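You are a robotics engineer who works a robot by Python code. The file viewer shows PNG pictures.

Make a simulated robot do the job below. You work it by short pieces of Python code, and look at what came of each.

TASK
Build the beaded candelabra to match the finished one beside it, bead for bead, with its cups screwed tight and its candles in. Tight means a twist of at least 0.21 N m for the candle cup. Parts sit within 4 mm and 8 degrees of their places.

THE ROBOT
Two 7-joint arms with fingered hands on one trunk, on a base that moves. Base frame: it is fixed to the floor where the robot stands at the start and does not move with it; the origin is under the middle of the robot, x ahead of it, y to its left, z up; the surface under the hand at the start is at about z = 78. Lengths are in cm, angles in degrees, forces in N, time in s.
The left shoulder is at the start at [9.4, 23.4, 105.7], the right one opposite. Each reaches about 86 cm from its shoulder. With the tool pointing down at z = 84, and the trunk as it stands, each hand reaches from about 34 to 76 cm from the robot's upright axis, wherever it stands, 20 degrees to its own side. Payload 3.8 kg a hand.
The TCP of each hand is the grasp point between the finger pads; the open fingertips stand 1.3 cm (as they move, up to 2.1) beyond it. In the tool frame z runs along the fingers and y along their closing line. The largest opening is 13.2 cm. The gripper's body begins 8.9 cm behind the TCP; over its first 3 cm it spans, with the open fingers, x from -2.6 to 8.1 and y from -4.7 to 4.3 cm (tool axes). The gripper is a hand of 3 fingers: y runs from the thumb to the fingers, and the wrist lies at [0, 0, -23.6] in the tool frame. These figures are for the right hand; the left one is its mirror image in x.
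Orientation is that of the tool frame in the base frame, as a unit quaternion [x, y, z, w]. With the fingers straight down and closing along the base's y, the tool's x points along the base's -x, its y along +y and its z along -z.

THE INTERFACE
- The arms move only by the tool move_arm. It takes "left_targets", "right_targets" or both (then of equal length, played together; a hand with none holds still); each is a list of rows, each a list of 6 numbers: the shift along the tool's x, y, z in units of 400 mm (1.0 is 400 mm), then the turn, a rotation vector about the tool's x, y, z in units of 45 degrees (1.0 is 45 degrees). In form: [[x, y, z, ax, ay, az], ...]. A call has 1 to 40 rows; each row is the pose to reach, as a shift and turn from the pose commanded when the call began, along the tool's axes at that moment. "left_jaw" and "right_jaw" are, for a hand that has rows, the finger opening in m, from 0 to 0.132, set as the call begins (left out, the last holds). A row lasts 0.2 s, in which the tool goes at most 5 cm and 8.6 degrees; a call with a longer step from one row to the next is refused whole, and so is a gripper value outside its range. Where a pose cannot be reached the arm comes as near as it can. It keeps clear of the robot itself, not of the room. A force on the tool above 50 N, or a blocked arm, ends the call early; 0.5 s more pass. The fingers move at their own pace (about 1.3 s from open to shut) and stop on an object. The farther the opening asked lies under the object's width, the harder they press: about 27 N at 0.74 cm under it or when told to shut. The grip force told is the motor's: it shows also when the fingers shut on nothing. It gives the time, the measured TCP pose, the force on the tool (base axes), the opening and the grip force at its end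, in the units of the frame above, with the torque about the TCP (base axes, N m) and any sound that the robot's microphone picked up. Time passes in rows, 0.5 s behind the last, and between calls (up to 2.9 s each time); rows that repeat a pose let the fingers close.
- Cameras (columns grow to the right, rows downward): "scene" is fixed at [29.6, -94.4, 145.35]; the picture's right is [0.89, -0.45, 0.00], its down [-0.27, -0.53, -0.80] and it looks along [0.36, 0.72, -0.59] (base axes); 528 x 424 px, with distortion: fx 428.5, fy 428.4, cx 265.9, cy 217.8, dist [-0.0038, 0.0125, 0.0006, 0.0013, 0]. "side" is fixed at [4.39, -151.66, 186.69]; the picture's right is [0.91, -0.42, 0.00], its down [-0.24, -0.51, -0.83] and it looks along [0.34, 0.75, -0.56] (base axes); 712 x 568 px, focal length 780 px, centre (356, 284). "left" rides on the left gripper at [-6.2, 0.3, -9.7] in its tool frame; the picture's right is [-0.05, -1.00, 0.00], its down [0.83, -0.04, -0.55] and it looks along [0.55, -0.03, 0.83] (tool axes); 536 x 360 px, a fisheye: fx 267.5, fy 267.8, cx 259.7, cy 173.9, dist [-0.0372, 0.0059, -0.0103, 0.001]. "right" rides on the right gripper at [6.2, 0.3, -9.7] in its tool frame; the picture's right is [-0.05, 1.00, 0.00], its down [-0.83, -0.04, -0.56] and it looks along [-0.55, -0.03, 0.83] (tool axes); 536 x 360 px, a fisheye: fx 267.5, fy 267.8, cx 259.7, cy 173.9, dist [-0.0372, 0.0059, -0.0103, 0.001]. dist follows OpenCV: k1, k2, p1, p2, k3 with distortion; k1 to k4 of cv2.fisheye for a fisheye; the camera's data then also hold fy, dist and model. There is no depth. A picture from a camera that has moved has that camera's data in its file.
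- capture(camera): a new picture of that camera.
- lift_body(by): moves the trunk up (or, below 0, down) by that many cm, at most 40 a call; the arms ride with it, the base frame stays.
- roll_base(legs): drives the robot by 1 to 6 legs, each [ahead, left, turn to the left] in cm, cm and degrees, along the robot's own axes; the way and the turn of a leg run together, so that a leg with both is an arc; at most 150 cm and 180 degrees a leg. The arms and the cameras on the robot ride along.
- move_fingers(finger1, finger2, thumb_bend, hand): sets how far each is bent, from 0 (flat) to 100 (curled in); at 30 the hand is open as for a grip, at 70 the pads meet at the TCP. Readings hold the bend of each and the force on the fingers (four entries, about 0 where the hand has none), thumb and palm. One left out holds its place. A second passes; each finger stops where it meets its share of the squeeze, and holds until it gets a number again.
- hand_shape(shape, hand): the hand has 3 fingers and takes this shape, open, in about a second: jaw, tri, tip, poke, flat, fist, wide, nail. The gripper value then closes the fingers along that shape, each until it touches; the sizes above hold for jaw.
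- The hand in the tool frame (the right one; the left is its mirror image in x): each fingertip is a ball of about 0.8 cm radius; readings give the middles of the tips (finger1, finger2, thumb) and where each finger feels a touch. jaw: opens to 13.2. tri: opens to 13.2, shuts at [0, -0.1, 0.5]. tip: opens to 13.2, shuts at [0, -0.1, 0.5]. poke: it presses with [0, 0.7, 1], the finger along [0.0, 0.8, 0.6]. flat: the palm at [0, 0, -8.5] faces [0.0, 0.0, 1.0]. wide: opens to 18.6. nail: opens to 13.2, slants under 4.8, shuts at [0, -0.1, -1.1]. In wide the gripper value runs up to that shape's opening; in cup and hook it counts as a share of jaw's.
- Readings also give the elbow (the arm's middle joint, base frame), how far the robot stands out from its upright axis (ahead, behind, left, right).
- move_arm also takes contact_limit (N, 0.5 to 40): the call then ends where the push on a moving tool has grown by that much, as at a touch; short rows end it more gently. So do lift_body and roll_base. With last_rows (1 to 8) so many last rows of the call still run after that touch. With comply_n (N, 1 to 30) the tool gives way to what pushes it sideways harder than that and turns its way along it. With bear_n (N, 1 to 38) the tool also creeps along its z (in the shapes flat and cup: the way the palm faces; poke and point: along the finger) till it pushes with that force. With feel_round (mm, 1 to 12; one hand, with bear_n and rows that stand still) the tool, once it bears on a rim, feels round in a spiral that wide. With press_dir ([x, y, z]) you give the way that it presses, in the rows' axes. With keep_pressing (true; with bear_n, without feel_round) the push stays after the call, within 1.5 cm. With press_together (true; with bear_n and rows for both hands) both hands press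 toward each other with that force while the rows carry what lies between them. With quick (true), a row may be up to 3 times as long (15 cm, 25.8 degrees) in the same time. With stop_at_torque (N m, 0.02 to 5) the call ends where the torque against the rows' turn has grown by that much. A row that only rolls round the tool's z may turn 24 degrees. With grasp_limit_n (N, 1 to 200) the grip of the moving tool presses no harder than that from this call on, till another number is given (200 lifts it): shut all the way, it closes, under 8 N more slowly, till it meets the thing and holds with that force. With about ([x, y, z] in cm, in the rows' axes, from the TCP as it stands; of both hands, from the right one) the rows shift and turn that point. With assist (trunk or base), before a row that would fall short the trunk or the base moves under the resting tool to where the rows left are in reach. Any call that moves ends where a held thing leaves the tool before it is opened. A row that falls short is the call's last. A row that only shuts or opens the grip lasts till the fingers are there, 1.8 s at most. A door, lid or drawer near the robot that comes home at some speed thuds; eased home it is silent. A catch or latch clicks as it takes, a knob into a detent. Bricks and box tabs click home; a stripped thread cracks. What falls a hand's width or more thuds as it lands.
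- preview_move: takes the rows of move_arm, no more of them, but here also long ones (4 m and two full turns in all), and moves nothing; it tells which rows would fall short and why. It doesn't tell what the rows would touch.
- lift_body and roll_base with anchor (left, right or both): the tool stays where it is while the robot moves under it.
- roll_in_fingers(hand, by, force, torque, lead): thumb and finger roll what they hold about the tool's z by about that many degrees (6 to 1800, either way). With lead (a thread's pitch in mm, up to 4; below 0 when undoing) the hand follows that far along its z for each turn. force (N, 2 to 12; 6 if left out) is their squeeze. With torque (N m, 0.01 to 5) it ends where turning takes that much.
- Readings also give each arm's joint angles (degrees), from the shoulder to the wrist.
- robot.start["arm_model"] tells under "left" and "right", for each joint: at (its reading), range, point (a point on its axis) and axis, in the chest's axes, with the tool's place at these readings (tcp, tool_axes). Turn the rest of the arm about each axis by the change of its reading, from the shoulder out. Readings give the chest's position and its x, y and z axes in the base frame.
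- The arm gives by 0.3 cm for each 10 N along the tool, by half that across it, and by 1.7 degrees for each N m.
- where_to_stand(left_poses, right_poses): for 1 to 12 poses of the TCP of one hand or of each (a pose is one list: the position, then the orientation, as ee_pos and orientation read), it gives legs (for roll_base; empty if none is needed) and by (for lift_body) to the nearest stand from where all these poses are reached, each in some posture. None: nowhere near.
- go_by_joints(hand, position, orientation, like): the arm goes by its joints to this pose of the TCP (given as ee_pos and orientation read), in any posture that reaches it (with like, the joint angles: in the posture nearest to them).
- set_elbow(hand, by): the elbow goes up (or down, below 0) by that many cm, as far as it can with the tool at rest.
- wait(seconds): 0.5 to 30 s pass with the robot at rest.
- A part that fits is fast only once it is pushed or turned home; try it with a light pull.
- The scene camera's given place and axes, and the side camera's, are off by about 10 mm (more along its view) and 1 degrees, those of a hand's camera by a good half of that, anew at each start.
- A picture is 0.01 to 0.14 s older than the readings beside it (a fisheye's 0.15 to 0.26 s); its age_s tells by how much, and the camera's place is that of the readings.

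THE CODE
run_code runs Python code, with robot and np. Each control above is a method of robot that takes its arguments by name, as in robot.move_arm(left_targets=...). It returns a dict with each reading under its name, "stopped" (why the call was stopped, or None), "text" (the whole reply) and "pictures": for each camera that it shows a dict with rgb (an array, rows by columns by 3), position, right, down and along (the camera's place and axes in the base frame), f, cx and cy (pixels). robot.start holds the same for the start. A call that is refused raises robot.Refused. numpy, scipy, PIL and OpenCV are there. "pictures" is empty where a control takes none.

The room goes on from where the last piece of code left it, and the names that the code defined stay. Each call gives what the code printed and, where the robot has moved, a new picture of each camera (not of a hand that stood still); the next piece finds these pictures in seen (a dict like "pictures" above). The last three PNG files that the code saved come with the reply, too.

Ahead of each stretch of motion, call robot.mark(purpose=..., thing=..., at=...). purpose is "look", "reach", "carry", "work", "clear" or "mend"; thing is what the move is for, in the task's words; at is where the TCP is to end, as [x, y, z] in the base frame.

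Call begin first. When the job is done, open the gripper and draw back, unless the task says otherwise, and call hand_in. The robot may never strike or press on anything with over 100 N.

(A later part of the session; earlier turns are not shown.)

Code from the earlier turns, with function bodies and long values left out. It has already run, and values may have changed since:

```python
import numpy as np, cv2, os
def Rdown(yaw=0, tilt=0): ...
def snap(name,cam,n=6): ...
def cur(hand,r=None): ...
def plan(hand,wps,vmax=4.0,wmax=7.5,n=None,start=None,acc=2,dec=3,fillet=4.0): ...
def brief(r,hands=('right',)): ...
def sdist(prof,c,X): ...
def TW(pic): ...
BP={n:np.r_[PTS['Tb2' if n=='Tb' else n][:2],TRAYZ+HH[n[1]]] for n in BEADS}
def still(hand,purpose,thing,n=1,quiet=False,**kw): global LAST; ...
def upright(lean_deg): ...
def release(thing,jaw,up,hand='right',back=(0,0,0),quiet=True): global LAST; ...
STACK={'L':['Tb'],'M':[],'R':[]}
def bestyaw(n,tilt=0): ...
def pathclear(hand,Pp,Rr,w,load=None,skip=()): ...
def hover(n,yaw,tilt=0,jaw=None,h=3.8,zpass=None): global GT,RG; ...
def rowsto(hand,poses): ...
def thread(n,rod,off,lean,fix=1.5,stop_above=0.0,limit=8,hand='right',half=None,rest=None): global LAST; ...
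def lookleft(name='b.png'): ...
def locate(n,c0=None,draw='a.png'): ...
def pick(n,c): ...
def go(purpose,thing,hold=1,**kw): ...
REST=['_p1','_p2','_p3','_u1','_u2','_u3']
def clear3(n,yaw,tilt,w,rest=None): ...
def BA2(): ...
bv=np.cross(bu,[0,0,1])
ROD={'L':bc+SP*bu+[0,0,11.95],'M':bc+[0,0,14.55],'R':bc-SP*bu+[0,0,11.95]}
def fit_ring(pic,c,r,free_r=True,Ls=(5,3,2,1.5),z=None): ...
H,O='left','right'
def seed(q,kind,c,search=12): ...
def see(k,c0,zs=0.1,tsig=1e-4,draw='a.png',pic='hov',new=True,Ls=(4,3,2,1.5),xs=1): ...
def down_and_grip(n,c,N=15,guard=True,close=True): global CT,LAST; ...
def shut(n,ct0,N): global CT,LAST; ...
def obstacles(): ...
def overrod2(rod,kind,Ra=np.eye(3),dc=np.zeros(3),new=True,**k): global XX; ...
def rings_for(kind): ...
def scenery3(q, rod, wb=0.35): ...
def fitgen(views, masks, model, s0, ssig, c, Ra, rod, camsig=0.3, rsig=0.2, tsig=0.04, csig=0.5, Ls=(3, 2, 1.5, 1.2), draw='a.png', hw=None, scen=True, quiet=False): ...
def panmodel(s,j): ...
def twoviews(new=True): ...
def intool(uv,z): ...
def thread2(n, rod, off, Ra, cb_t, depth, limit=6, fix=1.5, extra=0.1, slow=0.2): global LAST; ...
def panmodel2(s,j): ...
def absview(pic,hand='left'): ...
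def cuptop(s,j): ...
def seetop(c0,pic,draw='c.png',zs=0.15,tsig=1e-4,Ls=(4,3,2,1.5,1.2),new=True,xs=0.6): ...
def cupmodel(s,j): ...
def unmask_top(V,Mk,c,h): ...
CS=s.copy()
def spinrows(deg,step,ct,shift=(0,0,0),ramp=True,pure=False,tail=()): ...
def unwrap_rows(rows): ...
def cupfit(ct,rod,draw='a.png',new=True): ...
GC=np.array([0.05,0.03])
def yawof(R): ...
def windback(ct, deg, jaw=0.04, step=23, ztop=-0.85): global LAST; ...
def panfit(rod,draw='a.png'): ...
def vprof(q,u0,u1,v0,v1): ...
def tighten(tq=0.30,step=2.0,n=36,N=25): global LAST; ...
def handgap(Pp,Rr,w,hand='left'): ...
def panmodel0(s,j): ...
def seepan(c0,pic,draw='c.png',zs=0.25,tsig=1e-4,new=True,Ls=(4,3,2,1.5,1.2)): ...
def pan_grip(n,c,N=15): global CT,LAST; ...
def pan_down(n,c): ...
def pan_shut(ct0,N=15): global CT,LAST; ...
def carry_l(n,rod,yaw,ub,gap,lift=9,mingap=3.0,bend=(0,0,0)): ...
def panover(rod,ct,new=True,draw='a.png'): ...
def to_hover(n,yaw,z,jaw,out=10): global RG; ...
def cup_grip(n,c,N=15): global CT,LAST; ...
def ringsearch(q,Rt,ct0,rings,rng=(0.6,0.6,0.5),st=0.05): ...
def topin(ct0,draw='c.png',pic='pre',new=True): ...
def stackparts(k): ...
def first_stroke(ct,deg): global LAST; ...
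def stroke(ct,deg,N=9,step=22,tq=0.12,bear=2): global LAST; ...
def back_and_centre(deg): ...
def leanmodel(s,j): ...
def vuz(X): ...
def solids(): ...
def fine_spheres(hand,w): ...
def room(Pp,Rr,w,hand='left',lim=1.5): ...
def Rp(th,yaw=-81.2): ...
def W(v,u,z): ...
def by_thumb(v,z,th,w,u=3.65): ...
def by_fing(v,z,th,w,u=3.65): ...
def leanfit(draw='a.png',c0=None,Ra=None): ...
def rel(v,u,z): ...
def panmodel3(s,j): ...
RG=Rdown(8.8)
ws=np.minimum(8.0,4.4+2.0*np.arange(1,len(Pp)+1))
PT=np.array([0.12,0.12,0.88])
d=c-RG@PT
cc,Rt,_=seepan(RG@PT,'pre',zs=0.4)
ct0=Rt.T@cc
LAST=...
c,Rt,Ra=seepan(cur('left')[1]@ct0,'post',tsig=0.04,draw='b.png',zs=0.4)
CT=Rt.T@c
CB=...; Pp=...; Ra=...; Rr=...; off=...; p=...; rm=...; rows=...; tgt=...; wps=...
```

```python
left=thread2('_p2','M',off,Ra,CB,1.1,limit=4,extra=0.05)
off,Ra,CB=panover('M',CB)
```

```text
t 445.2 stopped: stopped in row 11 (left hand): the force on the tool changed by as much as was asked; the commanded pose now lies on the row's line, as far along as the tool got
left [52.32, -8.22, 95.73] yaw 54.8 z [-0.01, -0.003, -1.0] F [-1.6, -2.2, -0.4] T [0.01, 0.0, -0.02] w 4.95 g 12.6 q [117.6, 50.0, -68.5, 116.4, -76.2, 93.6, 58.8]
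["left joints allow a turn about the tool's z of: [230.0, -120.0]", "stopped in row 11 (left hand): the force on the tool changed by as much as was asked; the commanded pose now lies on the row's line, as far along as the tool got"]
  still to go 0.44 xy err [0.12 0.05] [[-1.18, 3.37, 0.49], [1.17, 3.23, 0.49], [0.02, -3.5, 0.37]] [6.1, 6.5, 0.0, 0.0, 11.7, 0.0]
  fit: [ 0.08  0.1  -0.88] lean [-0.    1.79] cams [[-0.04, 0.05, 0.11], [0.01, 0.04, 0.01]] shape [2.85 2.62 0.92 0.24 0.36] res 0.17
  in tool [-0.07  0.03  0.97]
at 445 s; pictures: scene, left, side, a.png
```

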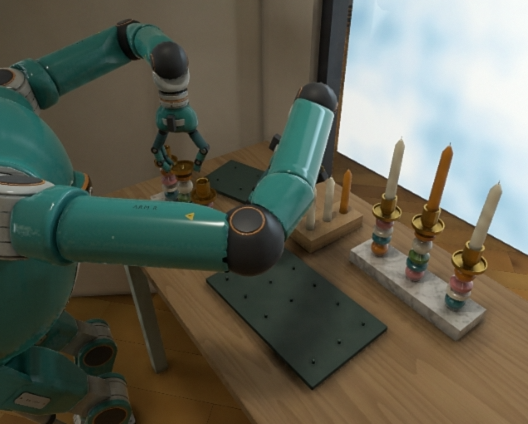

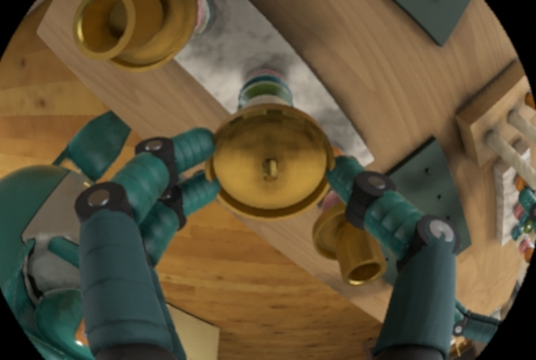

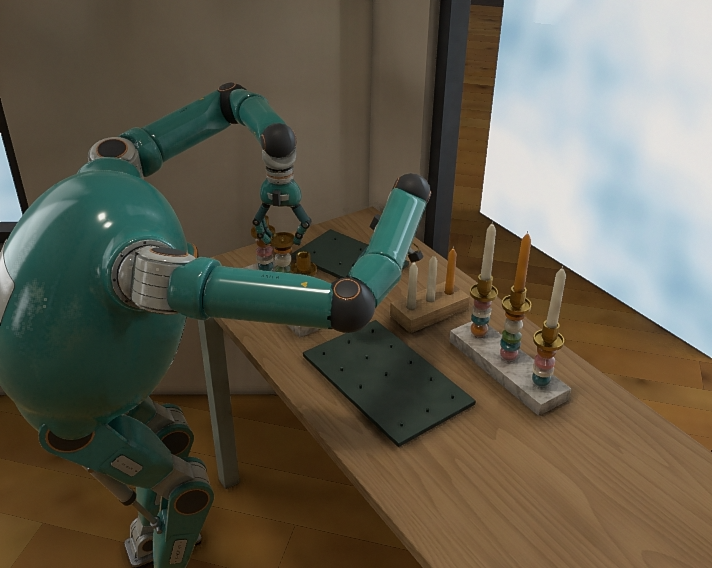

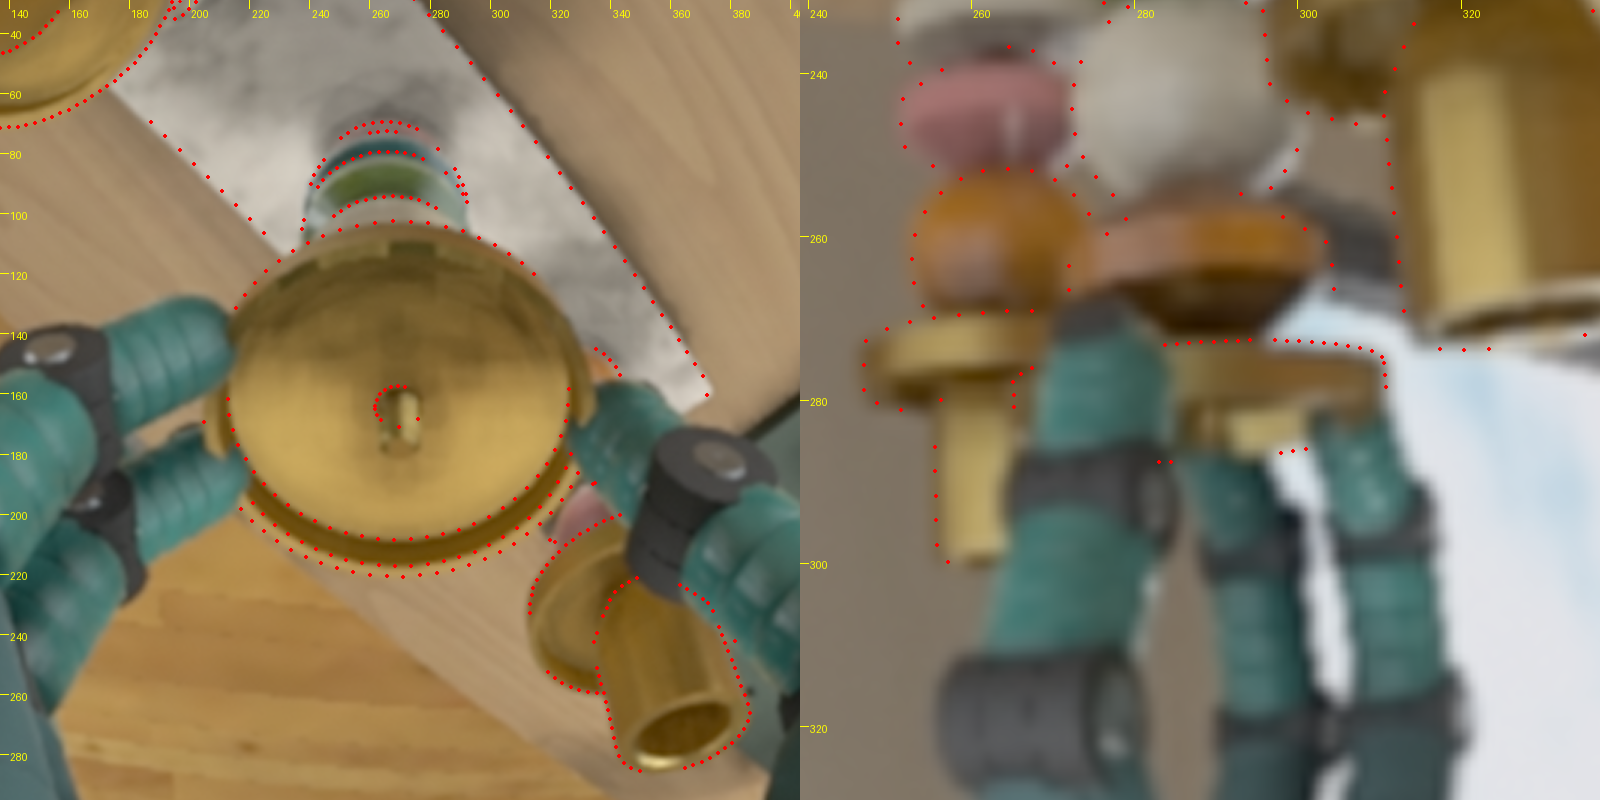

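```python
STACK['M'].append('_p2')
release('drip pan',0.066,3.6,hand='left')
to_hover('_u3',115,87.2,0.052)
p,R=cur('left'); snap('hov','left'); q,Rt=TW('hov')
ct=ringsearch(q,Rt,Rt.T@(np.r_[BP['_u3'][:2],83.42]-p),[(CS[0],0),(CS[1],0)],rng=(0.9,0.9,0.3))
c,Rt,_=seetop(Rt@ct,'hov',zs=0.2,new=False,Ls=(2,1.5,1.2)); print(c+p)
```

```text
t 447.3 stopped: None
left [52.28, -8.17, 99.39] yaw 54.9 z [-0.009, -0.0, -1.0] F [0.5, -0.4, -0.1] T [-0.01, -0.03, 0.0] w 6.55 g 0.0 q [120.8, 50.4, -66.0, 114.3, -72.2, 96.6, 58.3]
["left joints allow a turn about the tool's z of: [230.0, -120.0]"]
  gap 16.9
  room left {}
t 449.9 stopped: None
left [79.95, -0.82, 87.36] yaw 115.2 z [0.001, 0.002, -1.0] F [0.2, 0.4, 0.3] T [0.03, 0.0, -0.01] w 5.09 g 0.1 q [112.4, 33.7, -76.8, 44.2, -87.2, 89.2, 60.2]
["left joints allow a turn about the tool's z of: [230.0, -110.0]"]
  left rows 11 err [-0.01  0.13  0.16]
  fit: [ 0.25  0.13 -4.26] lean [-0. -0.] cams [[-0.0, 0.0, 0.0]] shape [1.51 1.16] res 0.09
[80.2  -0.69 83.1 ]
at 450 s; pictures: scene, left, side, c.png
```

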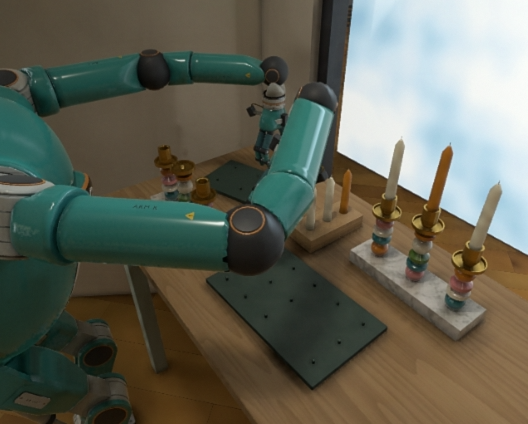

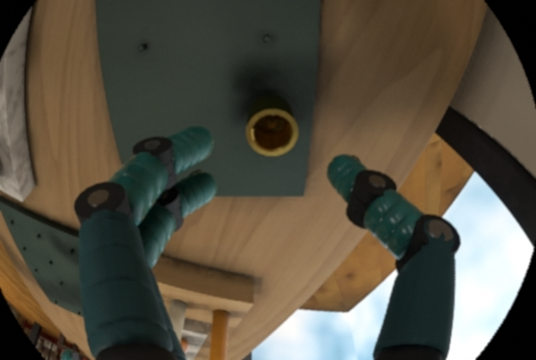

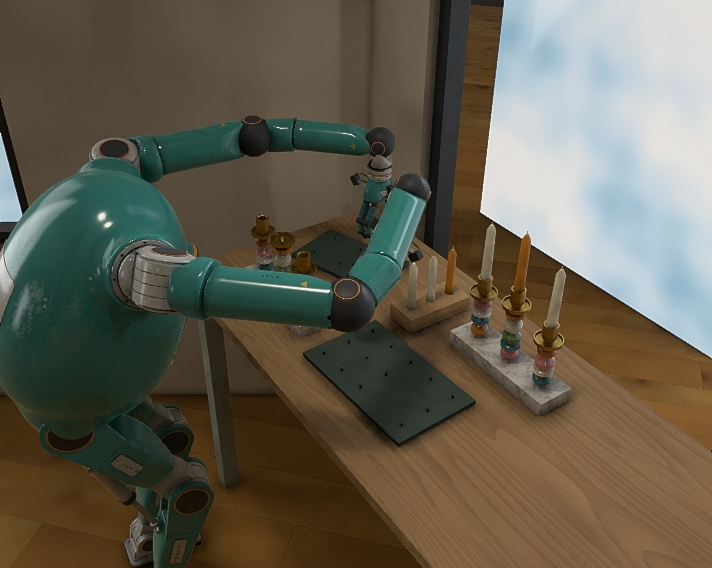

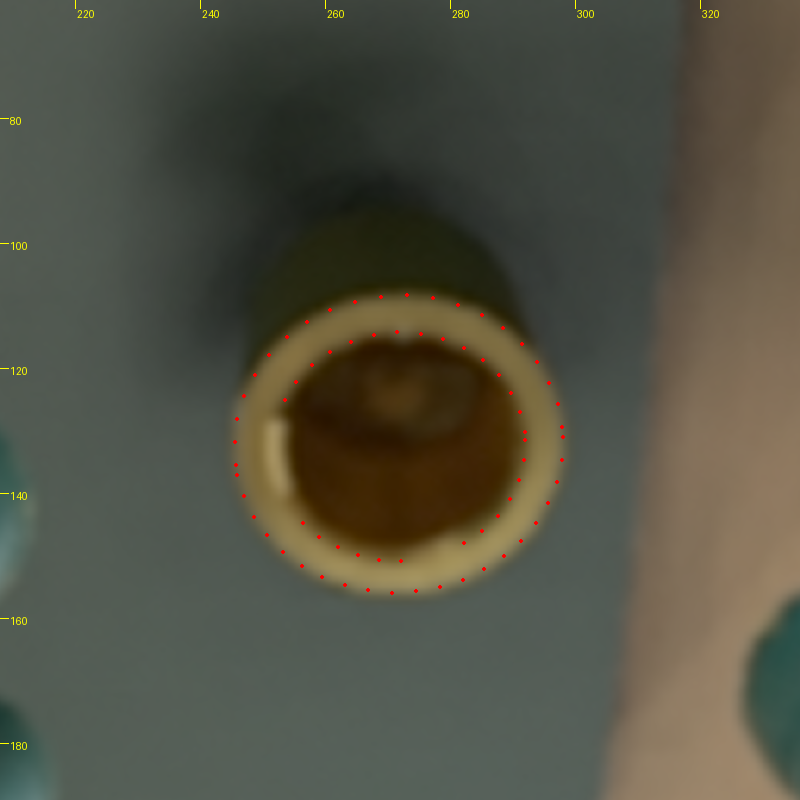

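```python
cup_grip('_u3',c+[0,0,0.1])
carry_l('_u3','M',157,CT+[0,0,4.03],0.9,lift=11)
CT=topin(CT,draw=None); off,Ra,UB,UT_=cupfit(CT+[0,0,4.03],'M')
```

```text
t 451.2 stopped: None
left [80.19, -0.56, 82.04] yaw 115.1 z [0.003, 0.001, -1.0] F [-0.3, 0.5, -0.6] T [-0.02, -0.01, 0.02] w 5.09 g 0.0 q [108.3, 31.5, -77.8, 41.6, -88.6, 84.6, 58.8]
["left joints allow a turn about the tool's z of: [230.0, -110.0]"]
  left rows 5 err [-0.07  0.07 -0.31]
  cup top in tool [ 0.12  0.2  -0.89]
t 453.0 stopped: None
left [80.2, -0.53, 82.05] yaw 115.2 z [0.004, 0.002, -1.0] F [-0.2, -0.3, -0.6] T [0.01, 0.0, -0.01] w 2.04 g 15.1 q [108.3, 31.6, -77.8, 41.6, -88.6, 84.6, 58.8]
["left joints allow a turn about the tool's z of: [230.0, -110.0]"]
  tips [[-1.2, 1.88, 0.55], [1.2, 2.0, 0.56], [0.0, -1.7, 0.44]] ff [7.7, 6.9, 0.0, 0.0, 14.3, 0.0]
  cup top in tool [ 0.09  0.24 -1.3 ]
  gap to other hand 16.6
  room left {'panM': (0.9, 12), 'stackM': (2.1, 12), 'rodM': (0.8, 12)}
t 456.0 stopped: None
left [52.34, -7.85, 99.46] yaw 156.6 z [-0.004, -0.007, -1.0] F [0.6, -0.5, -0.7] T [0.0, 0.0, 0.0] w 2.04 g 15.1 q [123.8, 52.3, -71.3, 114.9, -70.7, 92.2, 158.4]
["left joints allow a turn about the tool's z of: [330.0, -20.0]"]
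  left rows 13 err [0.12 0.09 0.08]
   [[-1.2, 1.88, 0.55], [1.2, 2.0, 0.56], [0.0, -1.7, 0.44]] [7.9, 7.5, 0.0, 0.0, 14.3, 0.1]
  cup top in tool [ 0.15  0.29 -1.27]
  fit: [0.3  0.03 1.39] lean [-1.13 -0.67] cams [[-0.01, -0.06, 0.41], [-0.1, 0.13, -0.08]] shape [1.51 1.17 4.03 1.13 0.92 1.52] res 0.17
  in tool [0.27 0.15 2.72] top [ 0.21  0.25 -1.3 ]
at 456 s; pictures: scene, left, side, c.png, a.png
```

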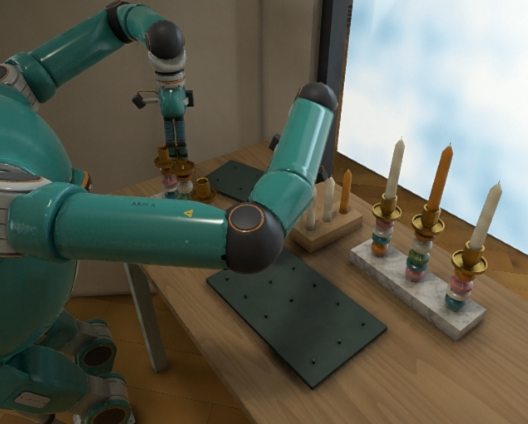

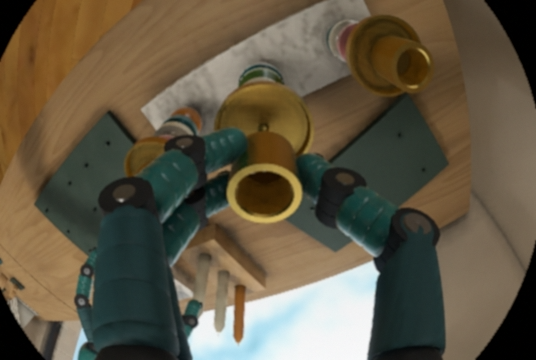

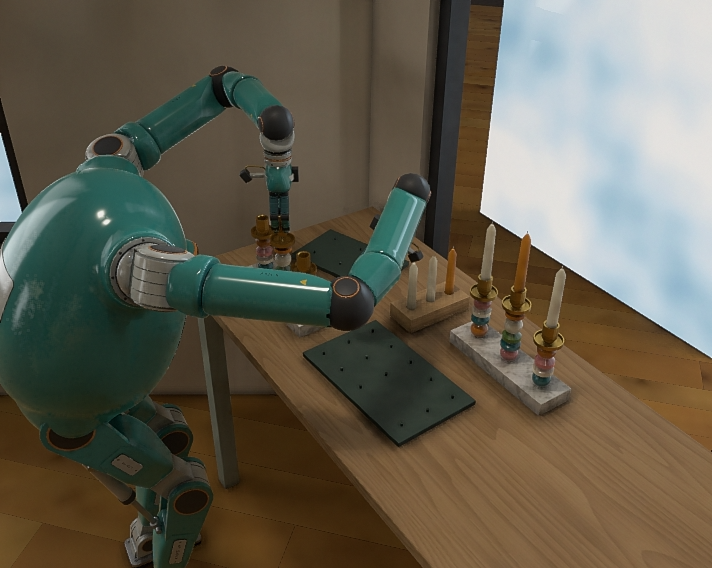

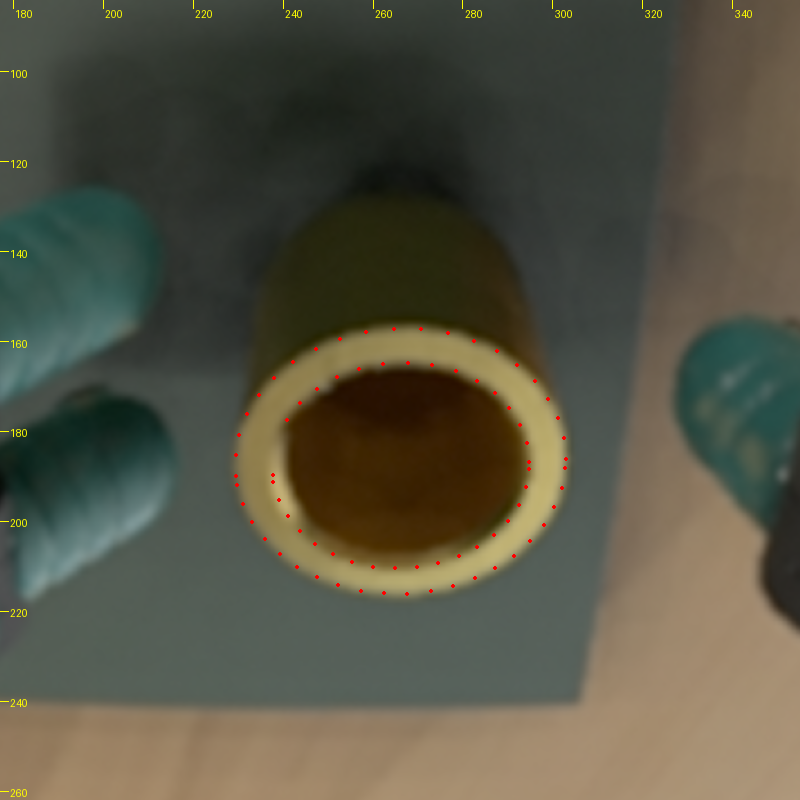

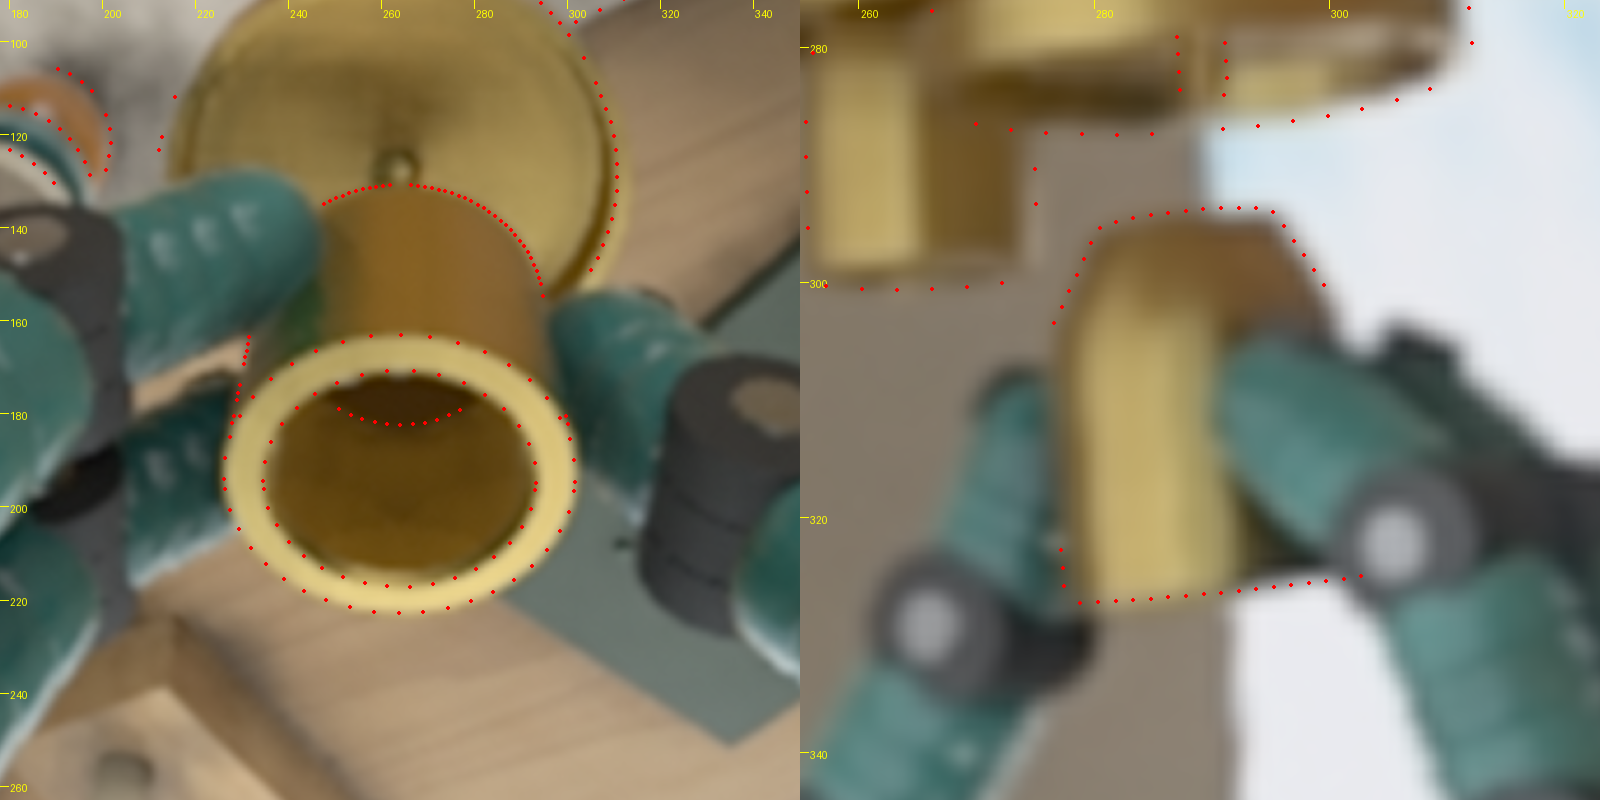

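```python
p,R=cur('left'); R2=upright(np.degrees(Ra[:2,2])*0.8)@R; t=p+R@UB-R2@UB-np.r_[off[:2],off[2]-0.5]
go('carry','candle cup',left=[(t,R2)],vmax=0.45,acc=0,dec=1)
off,Ra,UB,UT_=cupfit(UB,'M',draw='b.png')
if np.linalg.norm(off[:2])<0.3 and off[2]>0.2:
    thread2('_u3','M',off,np.eye(3),UB,0.5,limit=3,slow=0.13)
    CT=topin(UT_,draw=None); off,Ra,UB,UT_=cupfit(CT+[0,0,4.03],'M')
```

```text
t 456.9 stopped: None
left [52.25, -7.82, 98.62] yaw 156.7 z [-0.017, -0.015, -1.0] F [1.2, 0.5, 0.0] T [0.05, -0.02, 0.0] w 2.04 g 15.1 q [122.6, 52.4, -71.4, 115.1, -71.1, 91.3, 158.0]
["left joints allow a turn about the tool's z of: [330.0, -20.0]"]
  left rows 3 err [0.17 0.04 0.05]
  fit: [ 0.06 -0.1   0.4 ] lean [0.2  0.09] cams [[-0.05, -0.16, 0.26], [-0.06, 0.13, -0.03]] shape [1.51 1.17 4.03 1.13 0.92 1.52] res 0.17
  in tool [0.22 0.21 2.72] top [ 0.19  0.28 -1.3 ]
t 459.0 stopped: stopped in row 8 (left hand): the force on the tool changed by as much as was asked; the commanded pose now lies on the row's line, as far along as the tool got
left [52.13, -7.81, 98.12] yaw 156.7 z [-0.018, -0.017, -1.0] F [2.6, -1.5, -2.0] T [0.0, -0.05, 0.02] w 2.0 g 15.1 q [121.9, 52.6, -71.7, 116.0, -71.8, 90.7, 158.3]
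["left joints allow a turn about the tool's z of: [330.0, -20.0]", "stopped in row 8 (left hand): the force on the tool changed by as much as was asked; the commanded pose now lies on the row's line, as far along as the tool got"]
  still to go 0.50 xy err [-0.06 -0.09] [[-1.24, 1.94, 0.49], [1.2, 2.0, 0.56], [0.0, -1.7, 0.44]] [8.2, 8.4, 0.0, 0.0, 14.9, 0.0]
  cup top in tool [ 0.17  0.26 -1.27]
  fit: [ 0.01 -0.   -0.39] lean [-0.14  0.41] cams [[-0.02, -0.09, -0.02], [-0.05, 0.11, -0.04]] shape [1.51 1.17 4.03 1.13 0.92 1.52] res 0.17
  in tool [0.25 0.18 2.75] top [ 0.19  0.24 -1.28]
at 459 s; pictures: scene, left, side, b.png, a.png
```

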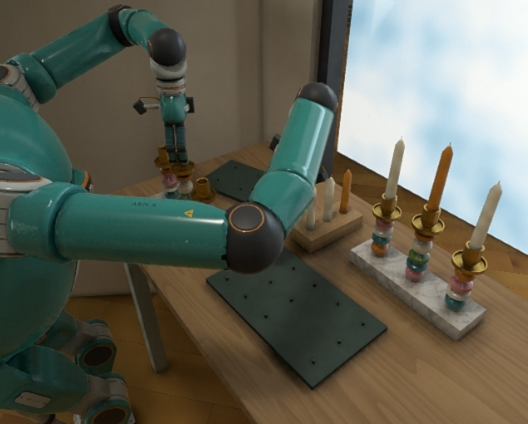

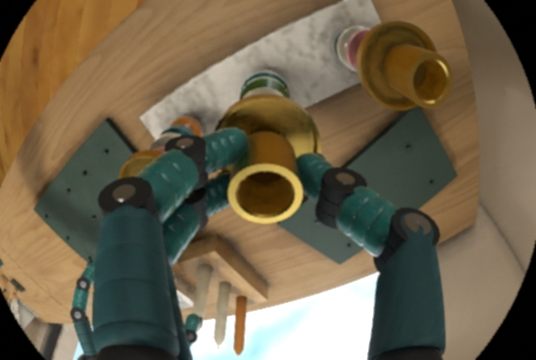

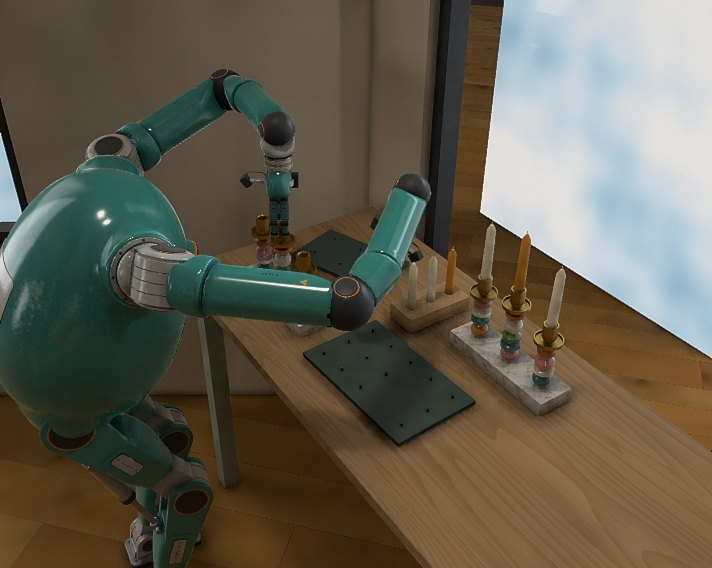

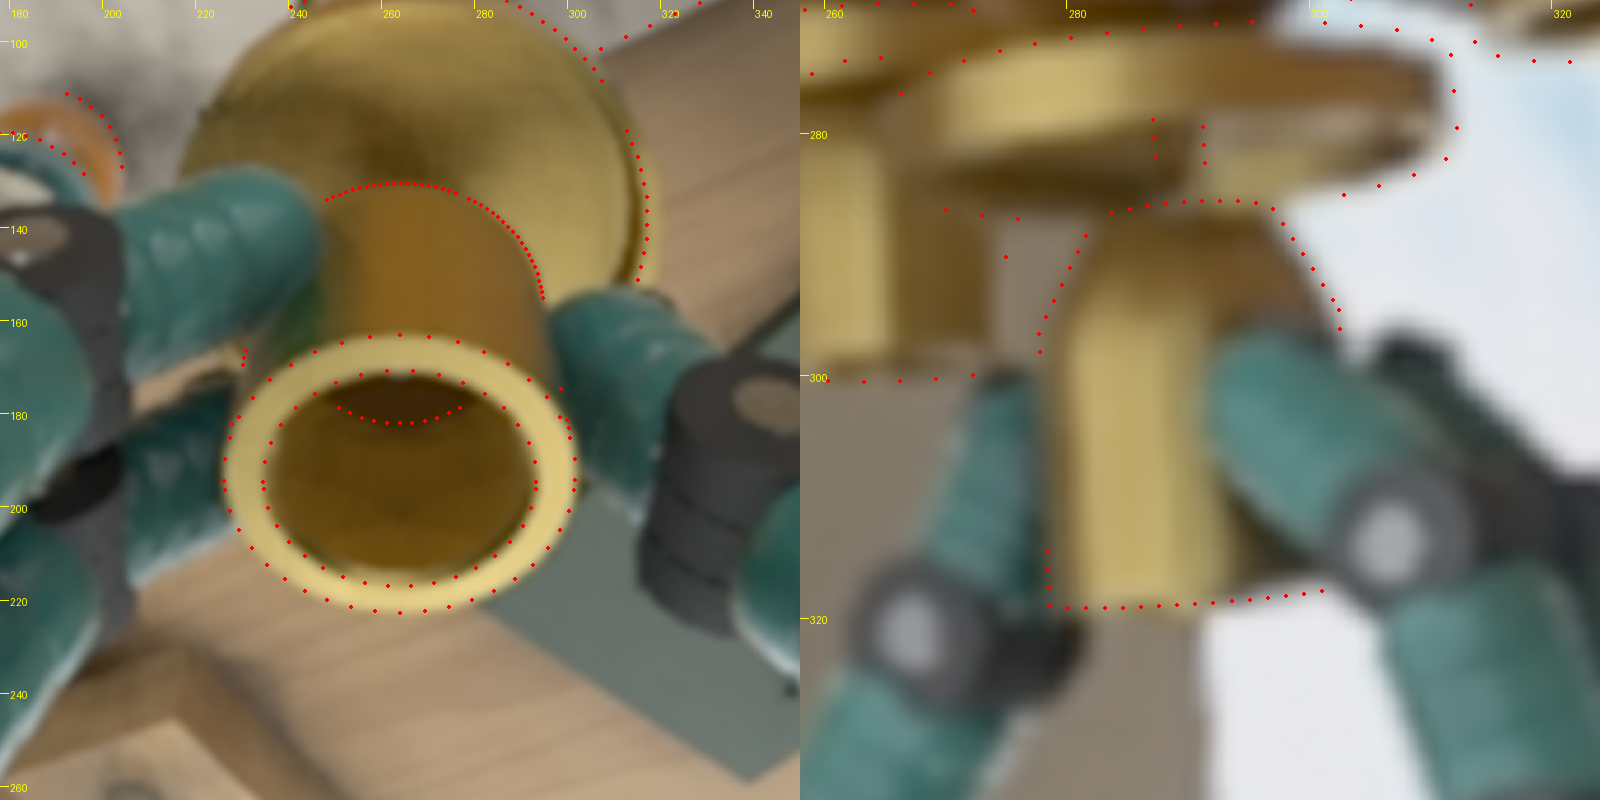

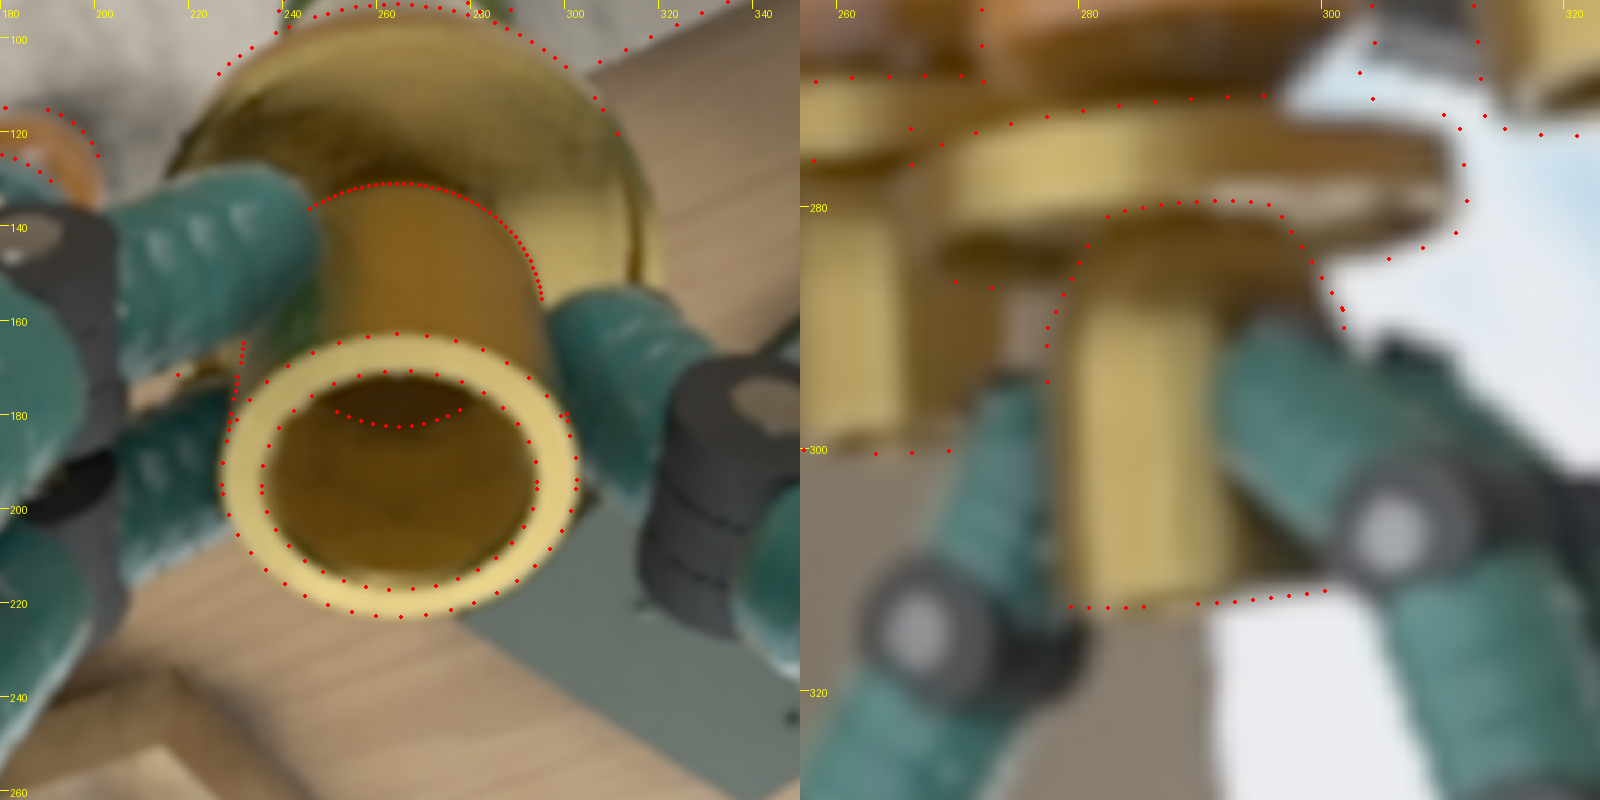

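```python
first_stroke(np.array([0.2,0.21,1.2]),326)
def back_and_centre(deg,ct0=None):
    ct=topin(np.r_[GC,-1.0] if ct0 is None else ct0,draw=None); p,R=cur(H); F=np.array(LAST[H+'_force']); F[2]=0
    windback(ct+R.T@F*0.025,deg); return topin(np.r_[GC,-0.85],draw=None)
if LAST['stopped'] is None and np.linalg.norm(LAST['left_force'][:2])<8:
    ct=back_and_centre(328,UT_)
    for i in range(2):
        if np.abs(ct-np.r_[GC,-0.85]).max()>0.55: break
        stroke(ct,326)
        if LAST['stopped'] or np.linalg.norm(LAST['left_force'][:2])>7: break
        ct=back_and_centre(326)
```

```text
t 463.1 stopped: None
left [51.96, -7.97, 97.96] yaw -169.6 z [-0.002, -0.024, -1.0] F [0.2, -0.7, 3.2] T [0.01, 0.01, 0.05] w 2.14 g 13.8 q [103.1, 42.5, -47.6, 116.4, -82.5, 111.0, -162.3]
["left joints allow a turn about the tool's z of: [10.0, -340.0]"]
   [[-1.31, 1.86, 0.46], [1.2, 2.0, 0.56], [0.03, -1.79, 0.45]] [7.9, 8.0, 0.0, 0.0, 14.1, 0.0]
  cup top in tool [ 0.15  0.2  -1.36]
t 467.8 stopped: None
left [52.09, -7.98, 98.21] yaw 158.7 z [0.001, 0.004, -1.0] F [-0.2, 0.1, 0.5] T [0.01, -0.01, 0.0] w 4.04 g 0.0 q [136.5, 53.5, -89.3, 115.9, -65.6, 79.3, 156.5]
["left joints allow a turn about the tool's z of: [330.0, -40.0]"]
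  cup top in tool [ 0.09  0.02 -0.96]
t 473.9 stopped: None
left [52.07, -7.94, 98.24] yaw -167.6 z [-0.002, 0.004, -1.0] F [-2.0, 1.2, 2.0] T [0.04, 0.03, 0.02] w 2.18 g 9.2 q [108.0, 44.7, -53.8, 115.3, -79.9, 106.8, -161.2]
["left joints allow a turn about the tool's z of: [10.0, -340.0]"]
   [[-1.18, 1.75, 0.48], [1.15, 1.88, 0.44], [-0.05, -1.99, 0.38]] [4.4, 3.5, 0.0, 0.0, 8.7, 0.0]
  cup top in tool [ 0.06  0.04 -1.01]
t 478.6 stopped: None
left [52.11, -8.06, 98.15] yaw 158.7 z [0.002, -0.0, -1.0] F [0.1, 0.4, 0.0] T [0.03, -0.01, 0.0] w 3.89 g 0.0 q [140.4, 53.7, -93.6, 116.3, -63.8, 76.0, 155.5]
["left joints allow a turn about the tool's z of: [330.0, -40.0]"]
  cup top in tool [ 0.17 -0.04 -1.08]
t 483.1 stopped: None
left [52.19, -8.0, 98.08] yaw -167.4 z [0.002, 0.0, -1.0] F [-0.8, 0.5, 3.4] T [-0.02, -0.02, 0.05] w 2.31 g 9.4 q [109.5, 45.7, -55.6, 115.7, -79.4, 105.0, -161.2]
["left joints allow a turn about the tool's z of: [10.0, -340.0]"]
   [[-1.25, 1.89, 0.42], [1.23, 1.78, 0.45], [-0.07, -2.03, 0.38]] [4.1, 5.7, 0.0, 0.1, 8.7, 0.1]
  cup top in tool [ 0.01  0.02 -1.08]
t 487.8 stopped: None
left [52.07, -7.95, 98.22] yaw 158.9 z [0.0, 0.002, -1.0] F [-0.4, -0.9, 0.7] T [-0.03, -0.01, -0.01] w 3.96 g 0.1 q [138.3, 54.0, -90.2, 116.2, -64.7, 78.6, 156.6]
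["left joints allow a turn about the tool's z of: [330.0, -40.0]"]
  cup top in tool [ 0.15  0.07 -0.91]
at 488 s; pictures: scene, left, side
```

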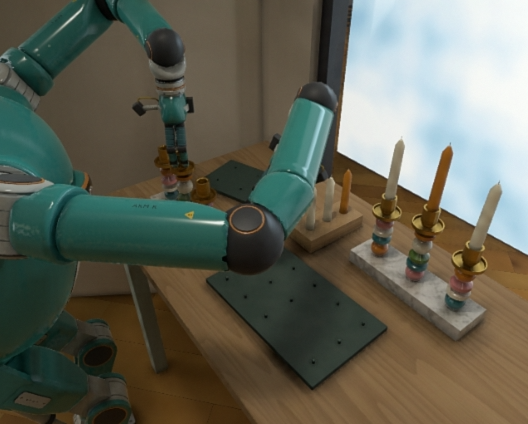

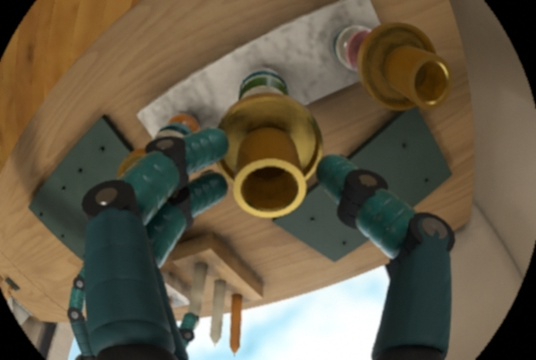

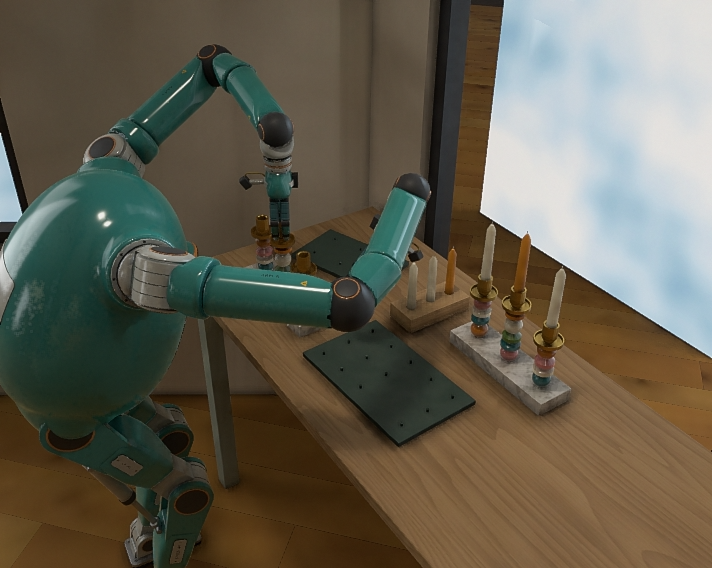

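```python
for i in range(2):
    stroke(ct,326,step=22 if i==0 else 19)
    if LAST['stopped'] or np.linalg.norm(LAST['left_force'][:2])>7 or LAST['left_torque'][2]>0.09: break
    ct=back_and_centre(326)
    if np.abs(ct-np.r_[GC,-0.85]).max()>0.55: break
ct=topin(np.r_[GC,-1.0],draw=None); off,Ra,UB,UT_=cupfit(ct+[0,0,4.03],'M')
```

```text
t 492.4 stopped: None
left [52.06, -8.03, 97.89] yaw -167.4 z [-0.004, 0.002, -1.0] F [-2.9, -0.2, 0.7] T [0.0, -0.01, 0.05] w 2.2 g 9.0 q [108.7, 44.9, -53.5, 115.5, -79.5, 106.9, -160.8]
["left joints allow a turn about the tool's z of: [10.0, -340.0]"]
   [[-1.22, 1.78, 0.54], [1.15, 1.94, 0.48], [0.01, -2.02, 0.4]] [4.2, 5.1, 0.0, 0.0, 8.9, 0.0]
  cup top in tool [ 0.09  0.04 -1.09]
t 497.1 stopped: None
left [52.25, -7.96, 98.05] yaw 158.9 z [0.006, 0.001, -1.0] F [-0.8, -0.4, -0.1] T [0.0, -0.05, -0.03] w 4.17 g 0.1 q [140.2, 53.8, -93.0, 116.2, -64.0, 76.5, 155.8]
["left joints allow a turn about the tool's z of: [330.0, -40.0]"]
  cup top in tool [ 0.01  0.09 -0.72]
t 502.6 stopped: stopped in row 16 (left hand): the torque grew by the amount asked; the commanded pose is now the measured one
left [52.15, -8.05, 97.99] yaw -59.7 z [0.001, -0.005, -1.0] F [-0.2, -1.4, 0.7] T [0.01, -0.02, 0.07] w 2.28 g 9.2 q [116.7, 49.6, -64.3, 116.0, -75.6, 97.0, -55.3]
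["left joints allow a turn about the tool's z of: [120.0, -250.0]", 'stopped in row 16 (left hand): the torque grew by the amount asked; the commanded pose is now the measured one']
   [[-1.13, 1.71, 0.5], [1.23, 1.66, 0.45], [0.06, -2.06, 0.39]] [3.6, 5.2, 0.0, 0.0, 8.1, 0.0]
  cup top in tool [ 0.04 -0.1  -0.93]
  fit: [-0.03  0.03 -0.76] lean [-0.05  0.09] cams [[0.14, -0.12, 0.1], [-0.02, 0.06, 0.02]] shape [1.51 1.17 4.03 1.13 0.92 1.52] res 0.19
  in tool [ 0.07 -0.09  3.1 ] top [ 0.05 -0.09 -0.93]
at 503 s; pictures: scene, left, side, a.png
```

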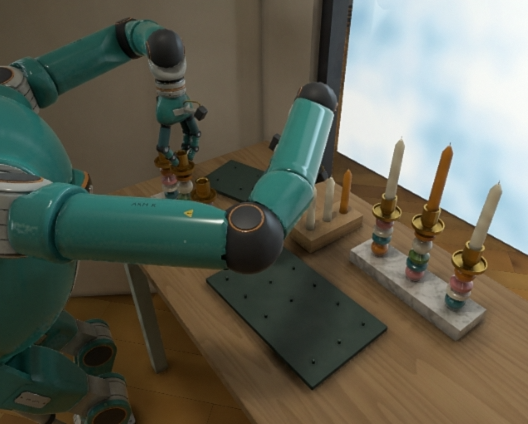

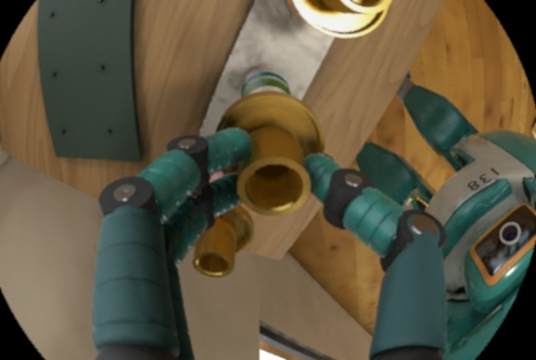

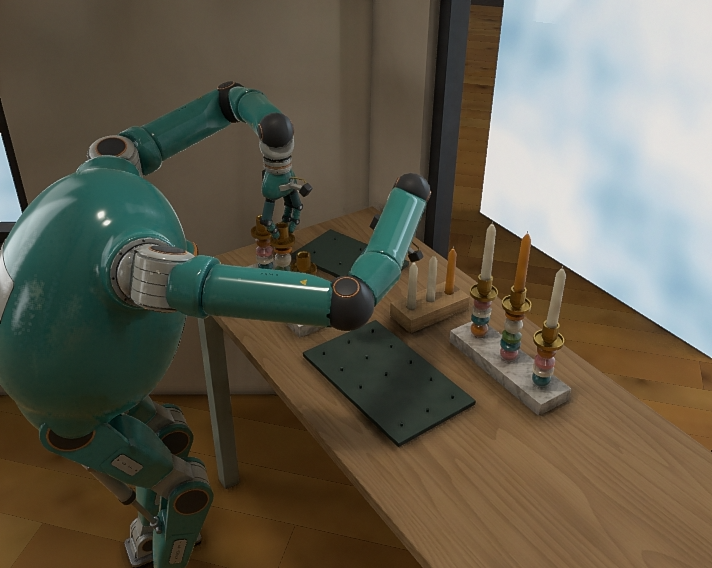

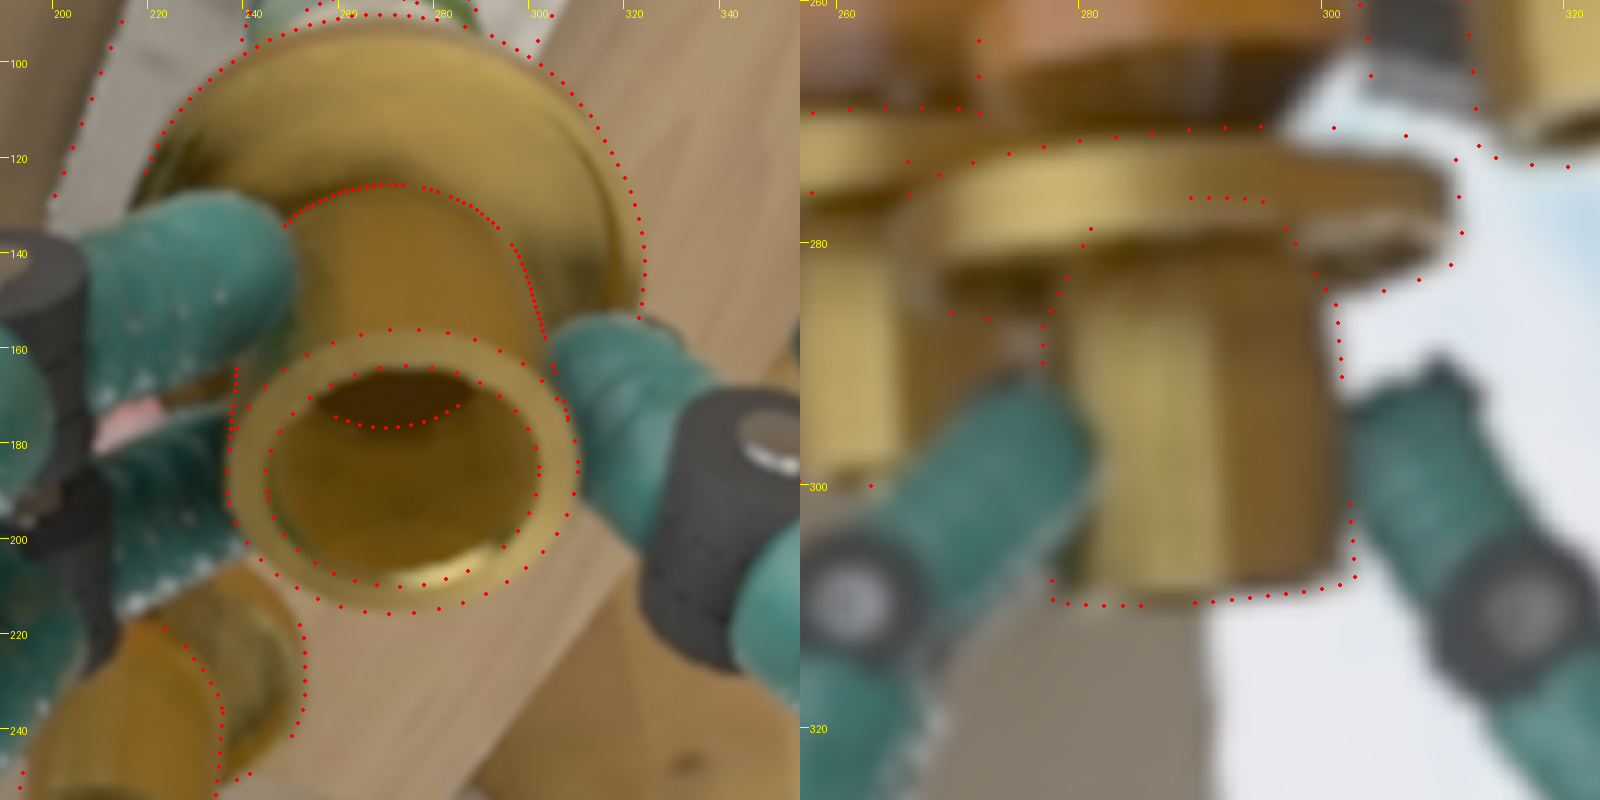

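```python
tighten(tq=0.26,step=3.5,n=12,N=26)
if LAST['stopped'] is None and LAST['left_torque'][2]<0.27:
    p,R=cur('left'); robot.mark(purpose='work',thing='candle cup',at=[round(float(v),2) for v in p])
    LAST=robot.move_arm(left_targets=[[0,0,0,0,0,a/45] for a in np.arange(1,13)*3.8],stop_at_torque=0.33-LAST['left_torque'][2]); brief(LAST,['left']); print(LAST['left_fingertips'],LAST['left_finger forces'])
```

```text
t 507.0 stopped: None
left [52.04, -8.1, 98.05] yaw -101.6 z [0.004, -0.005, -1.0] F [-1.8, 1.3, -0.5] T [0.04, -0.01, 0.15] w 2.19 g 26.2 q [114.8, 48.4, -61.4, 116.0, -76.6, 99.7, -96.2]
["left joints allow a turn about the tool's z of: [70.0, -300.0]"]
  turned 41.9 [[-1.13, 1.71, 0.5], [1.19, 1.61, 0.53], [-0.01, -2.05, 0.27]] [11.7, 15.8, 0.1, 0.1, 26.4, 0.0]
t 509.6 stopped: None
left [52.11, -7.99, 98.04] yaw -147.0 z [0.005, -0.011, -1.0] F [-0.8, 0.2, 0.7] T [0.02, -0.02, 0.2] w 2.18 g 25.9 q [114.2, 48.7, -60.9, 116.3, -76.8, 99.6, -141.6]
["left joints allow a turn about the tool's z of: [30.0, -340.0]"]
[[-1.13, 1.71, 0.5], [1.2, 1.73, 0.51], [-0.01, -2.05, 0.27]] [12.4, 17.9, 0.0, 0.0, 25.6, 0.0]
at 510 s; pictures: scene, left, side
```

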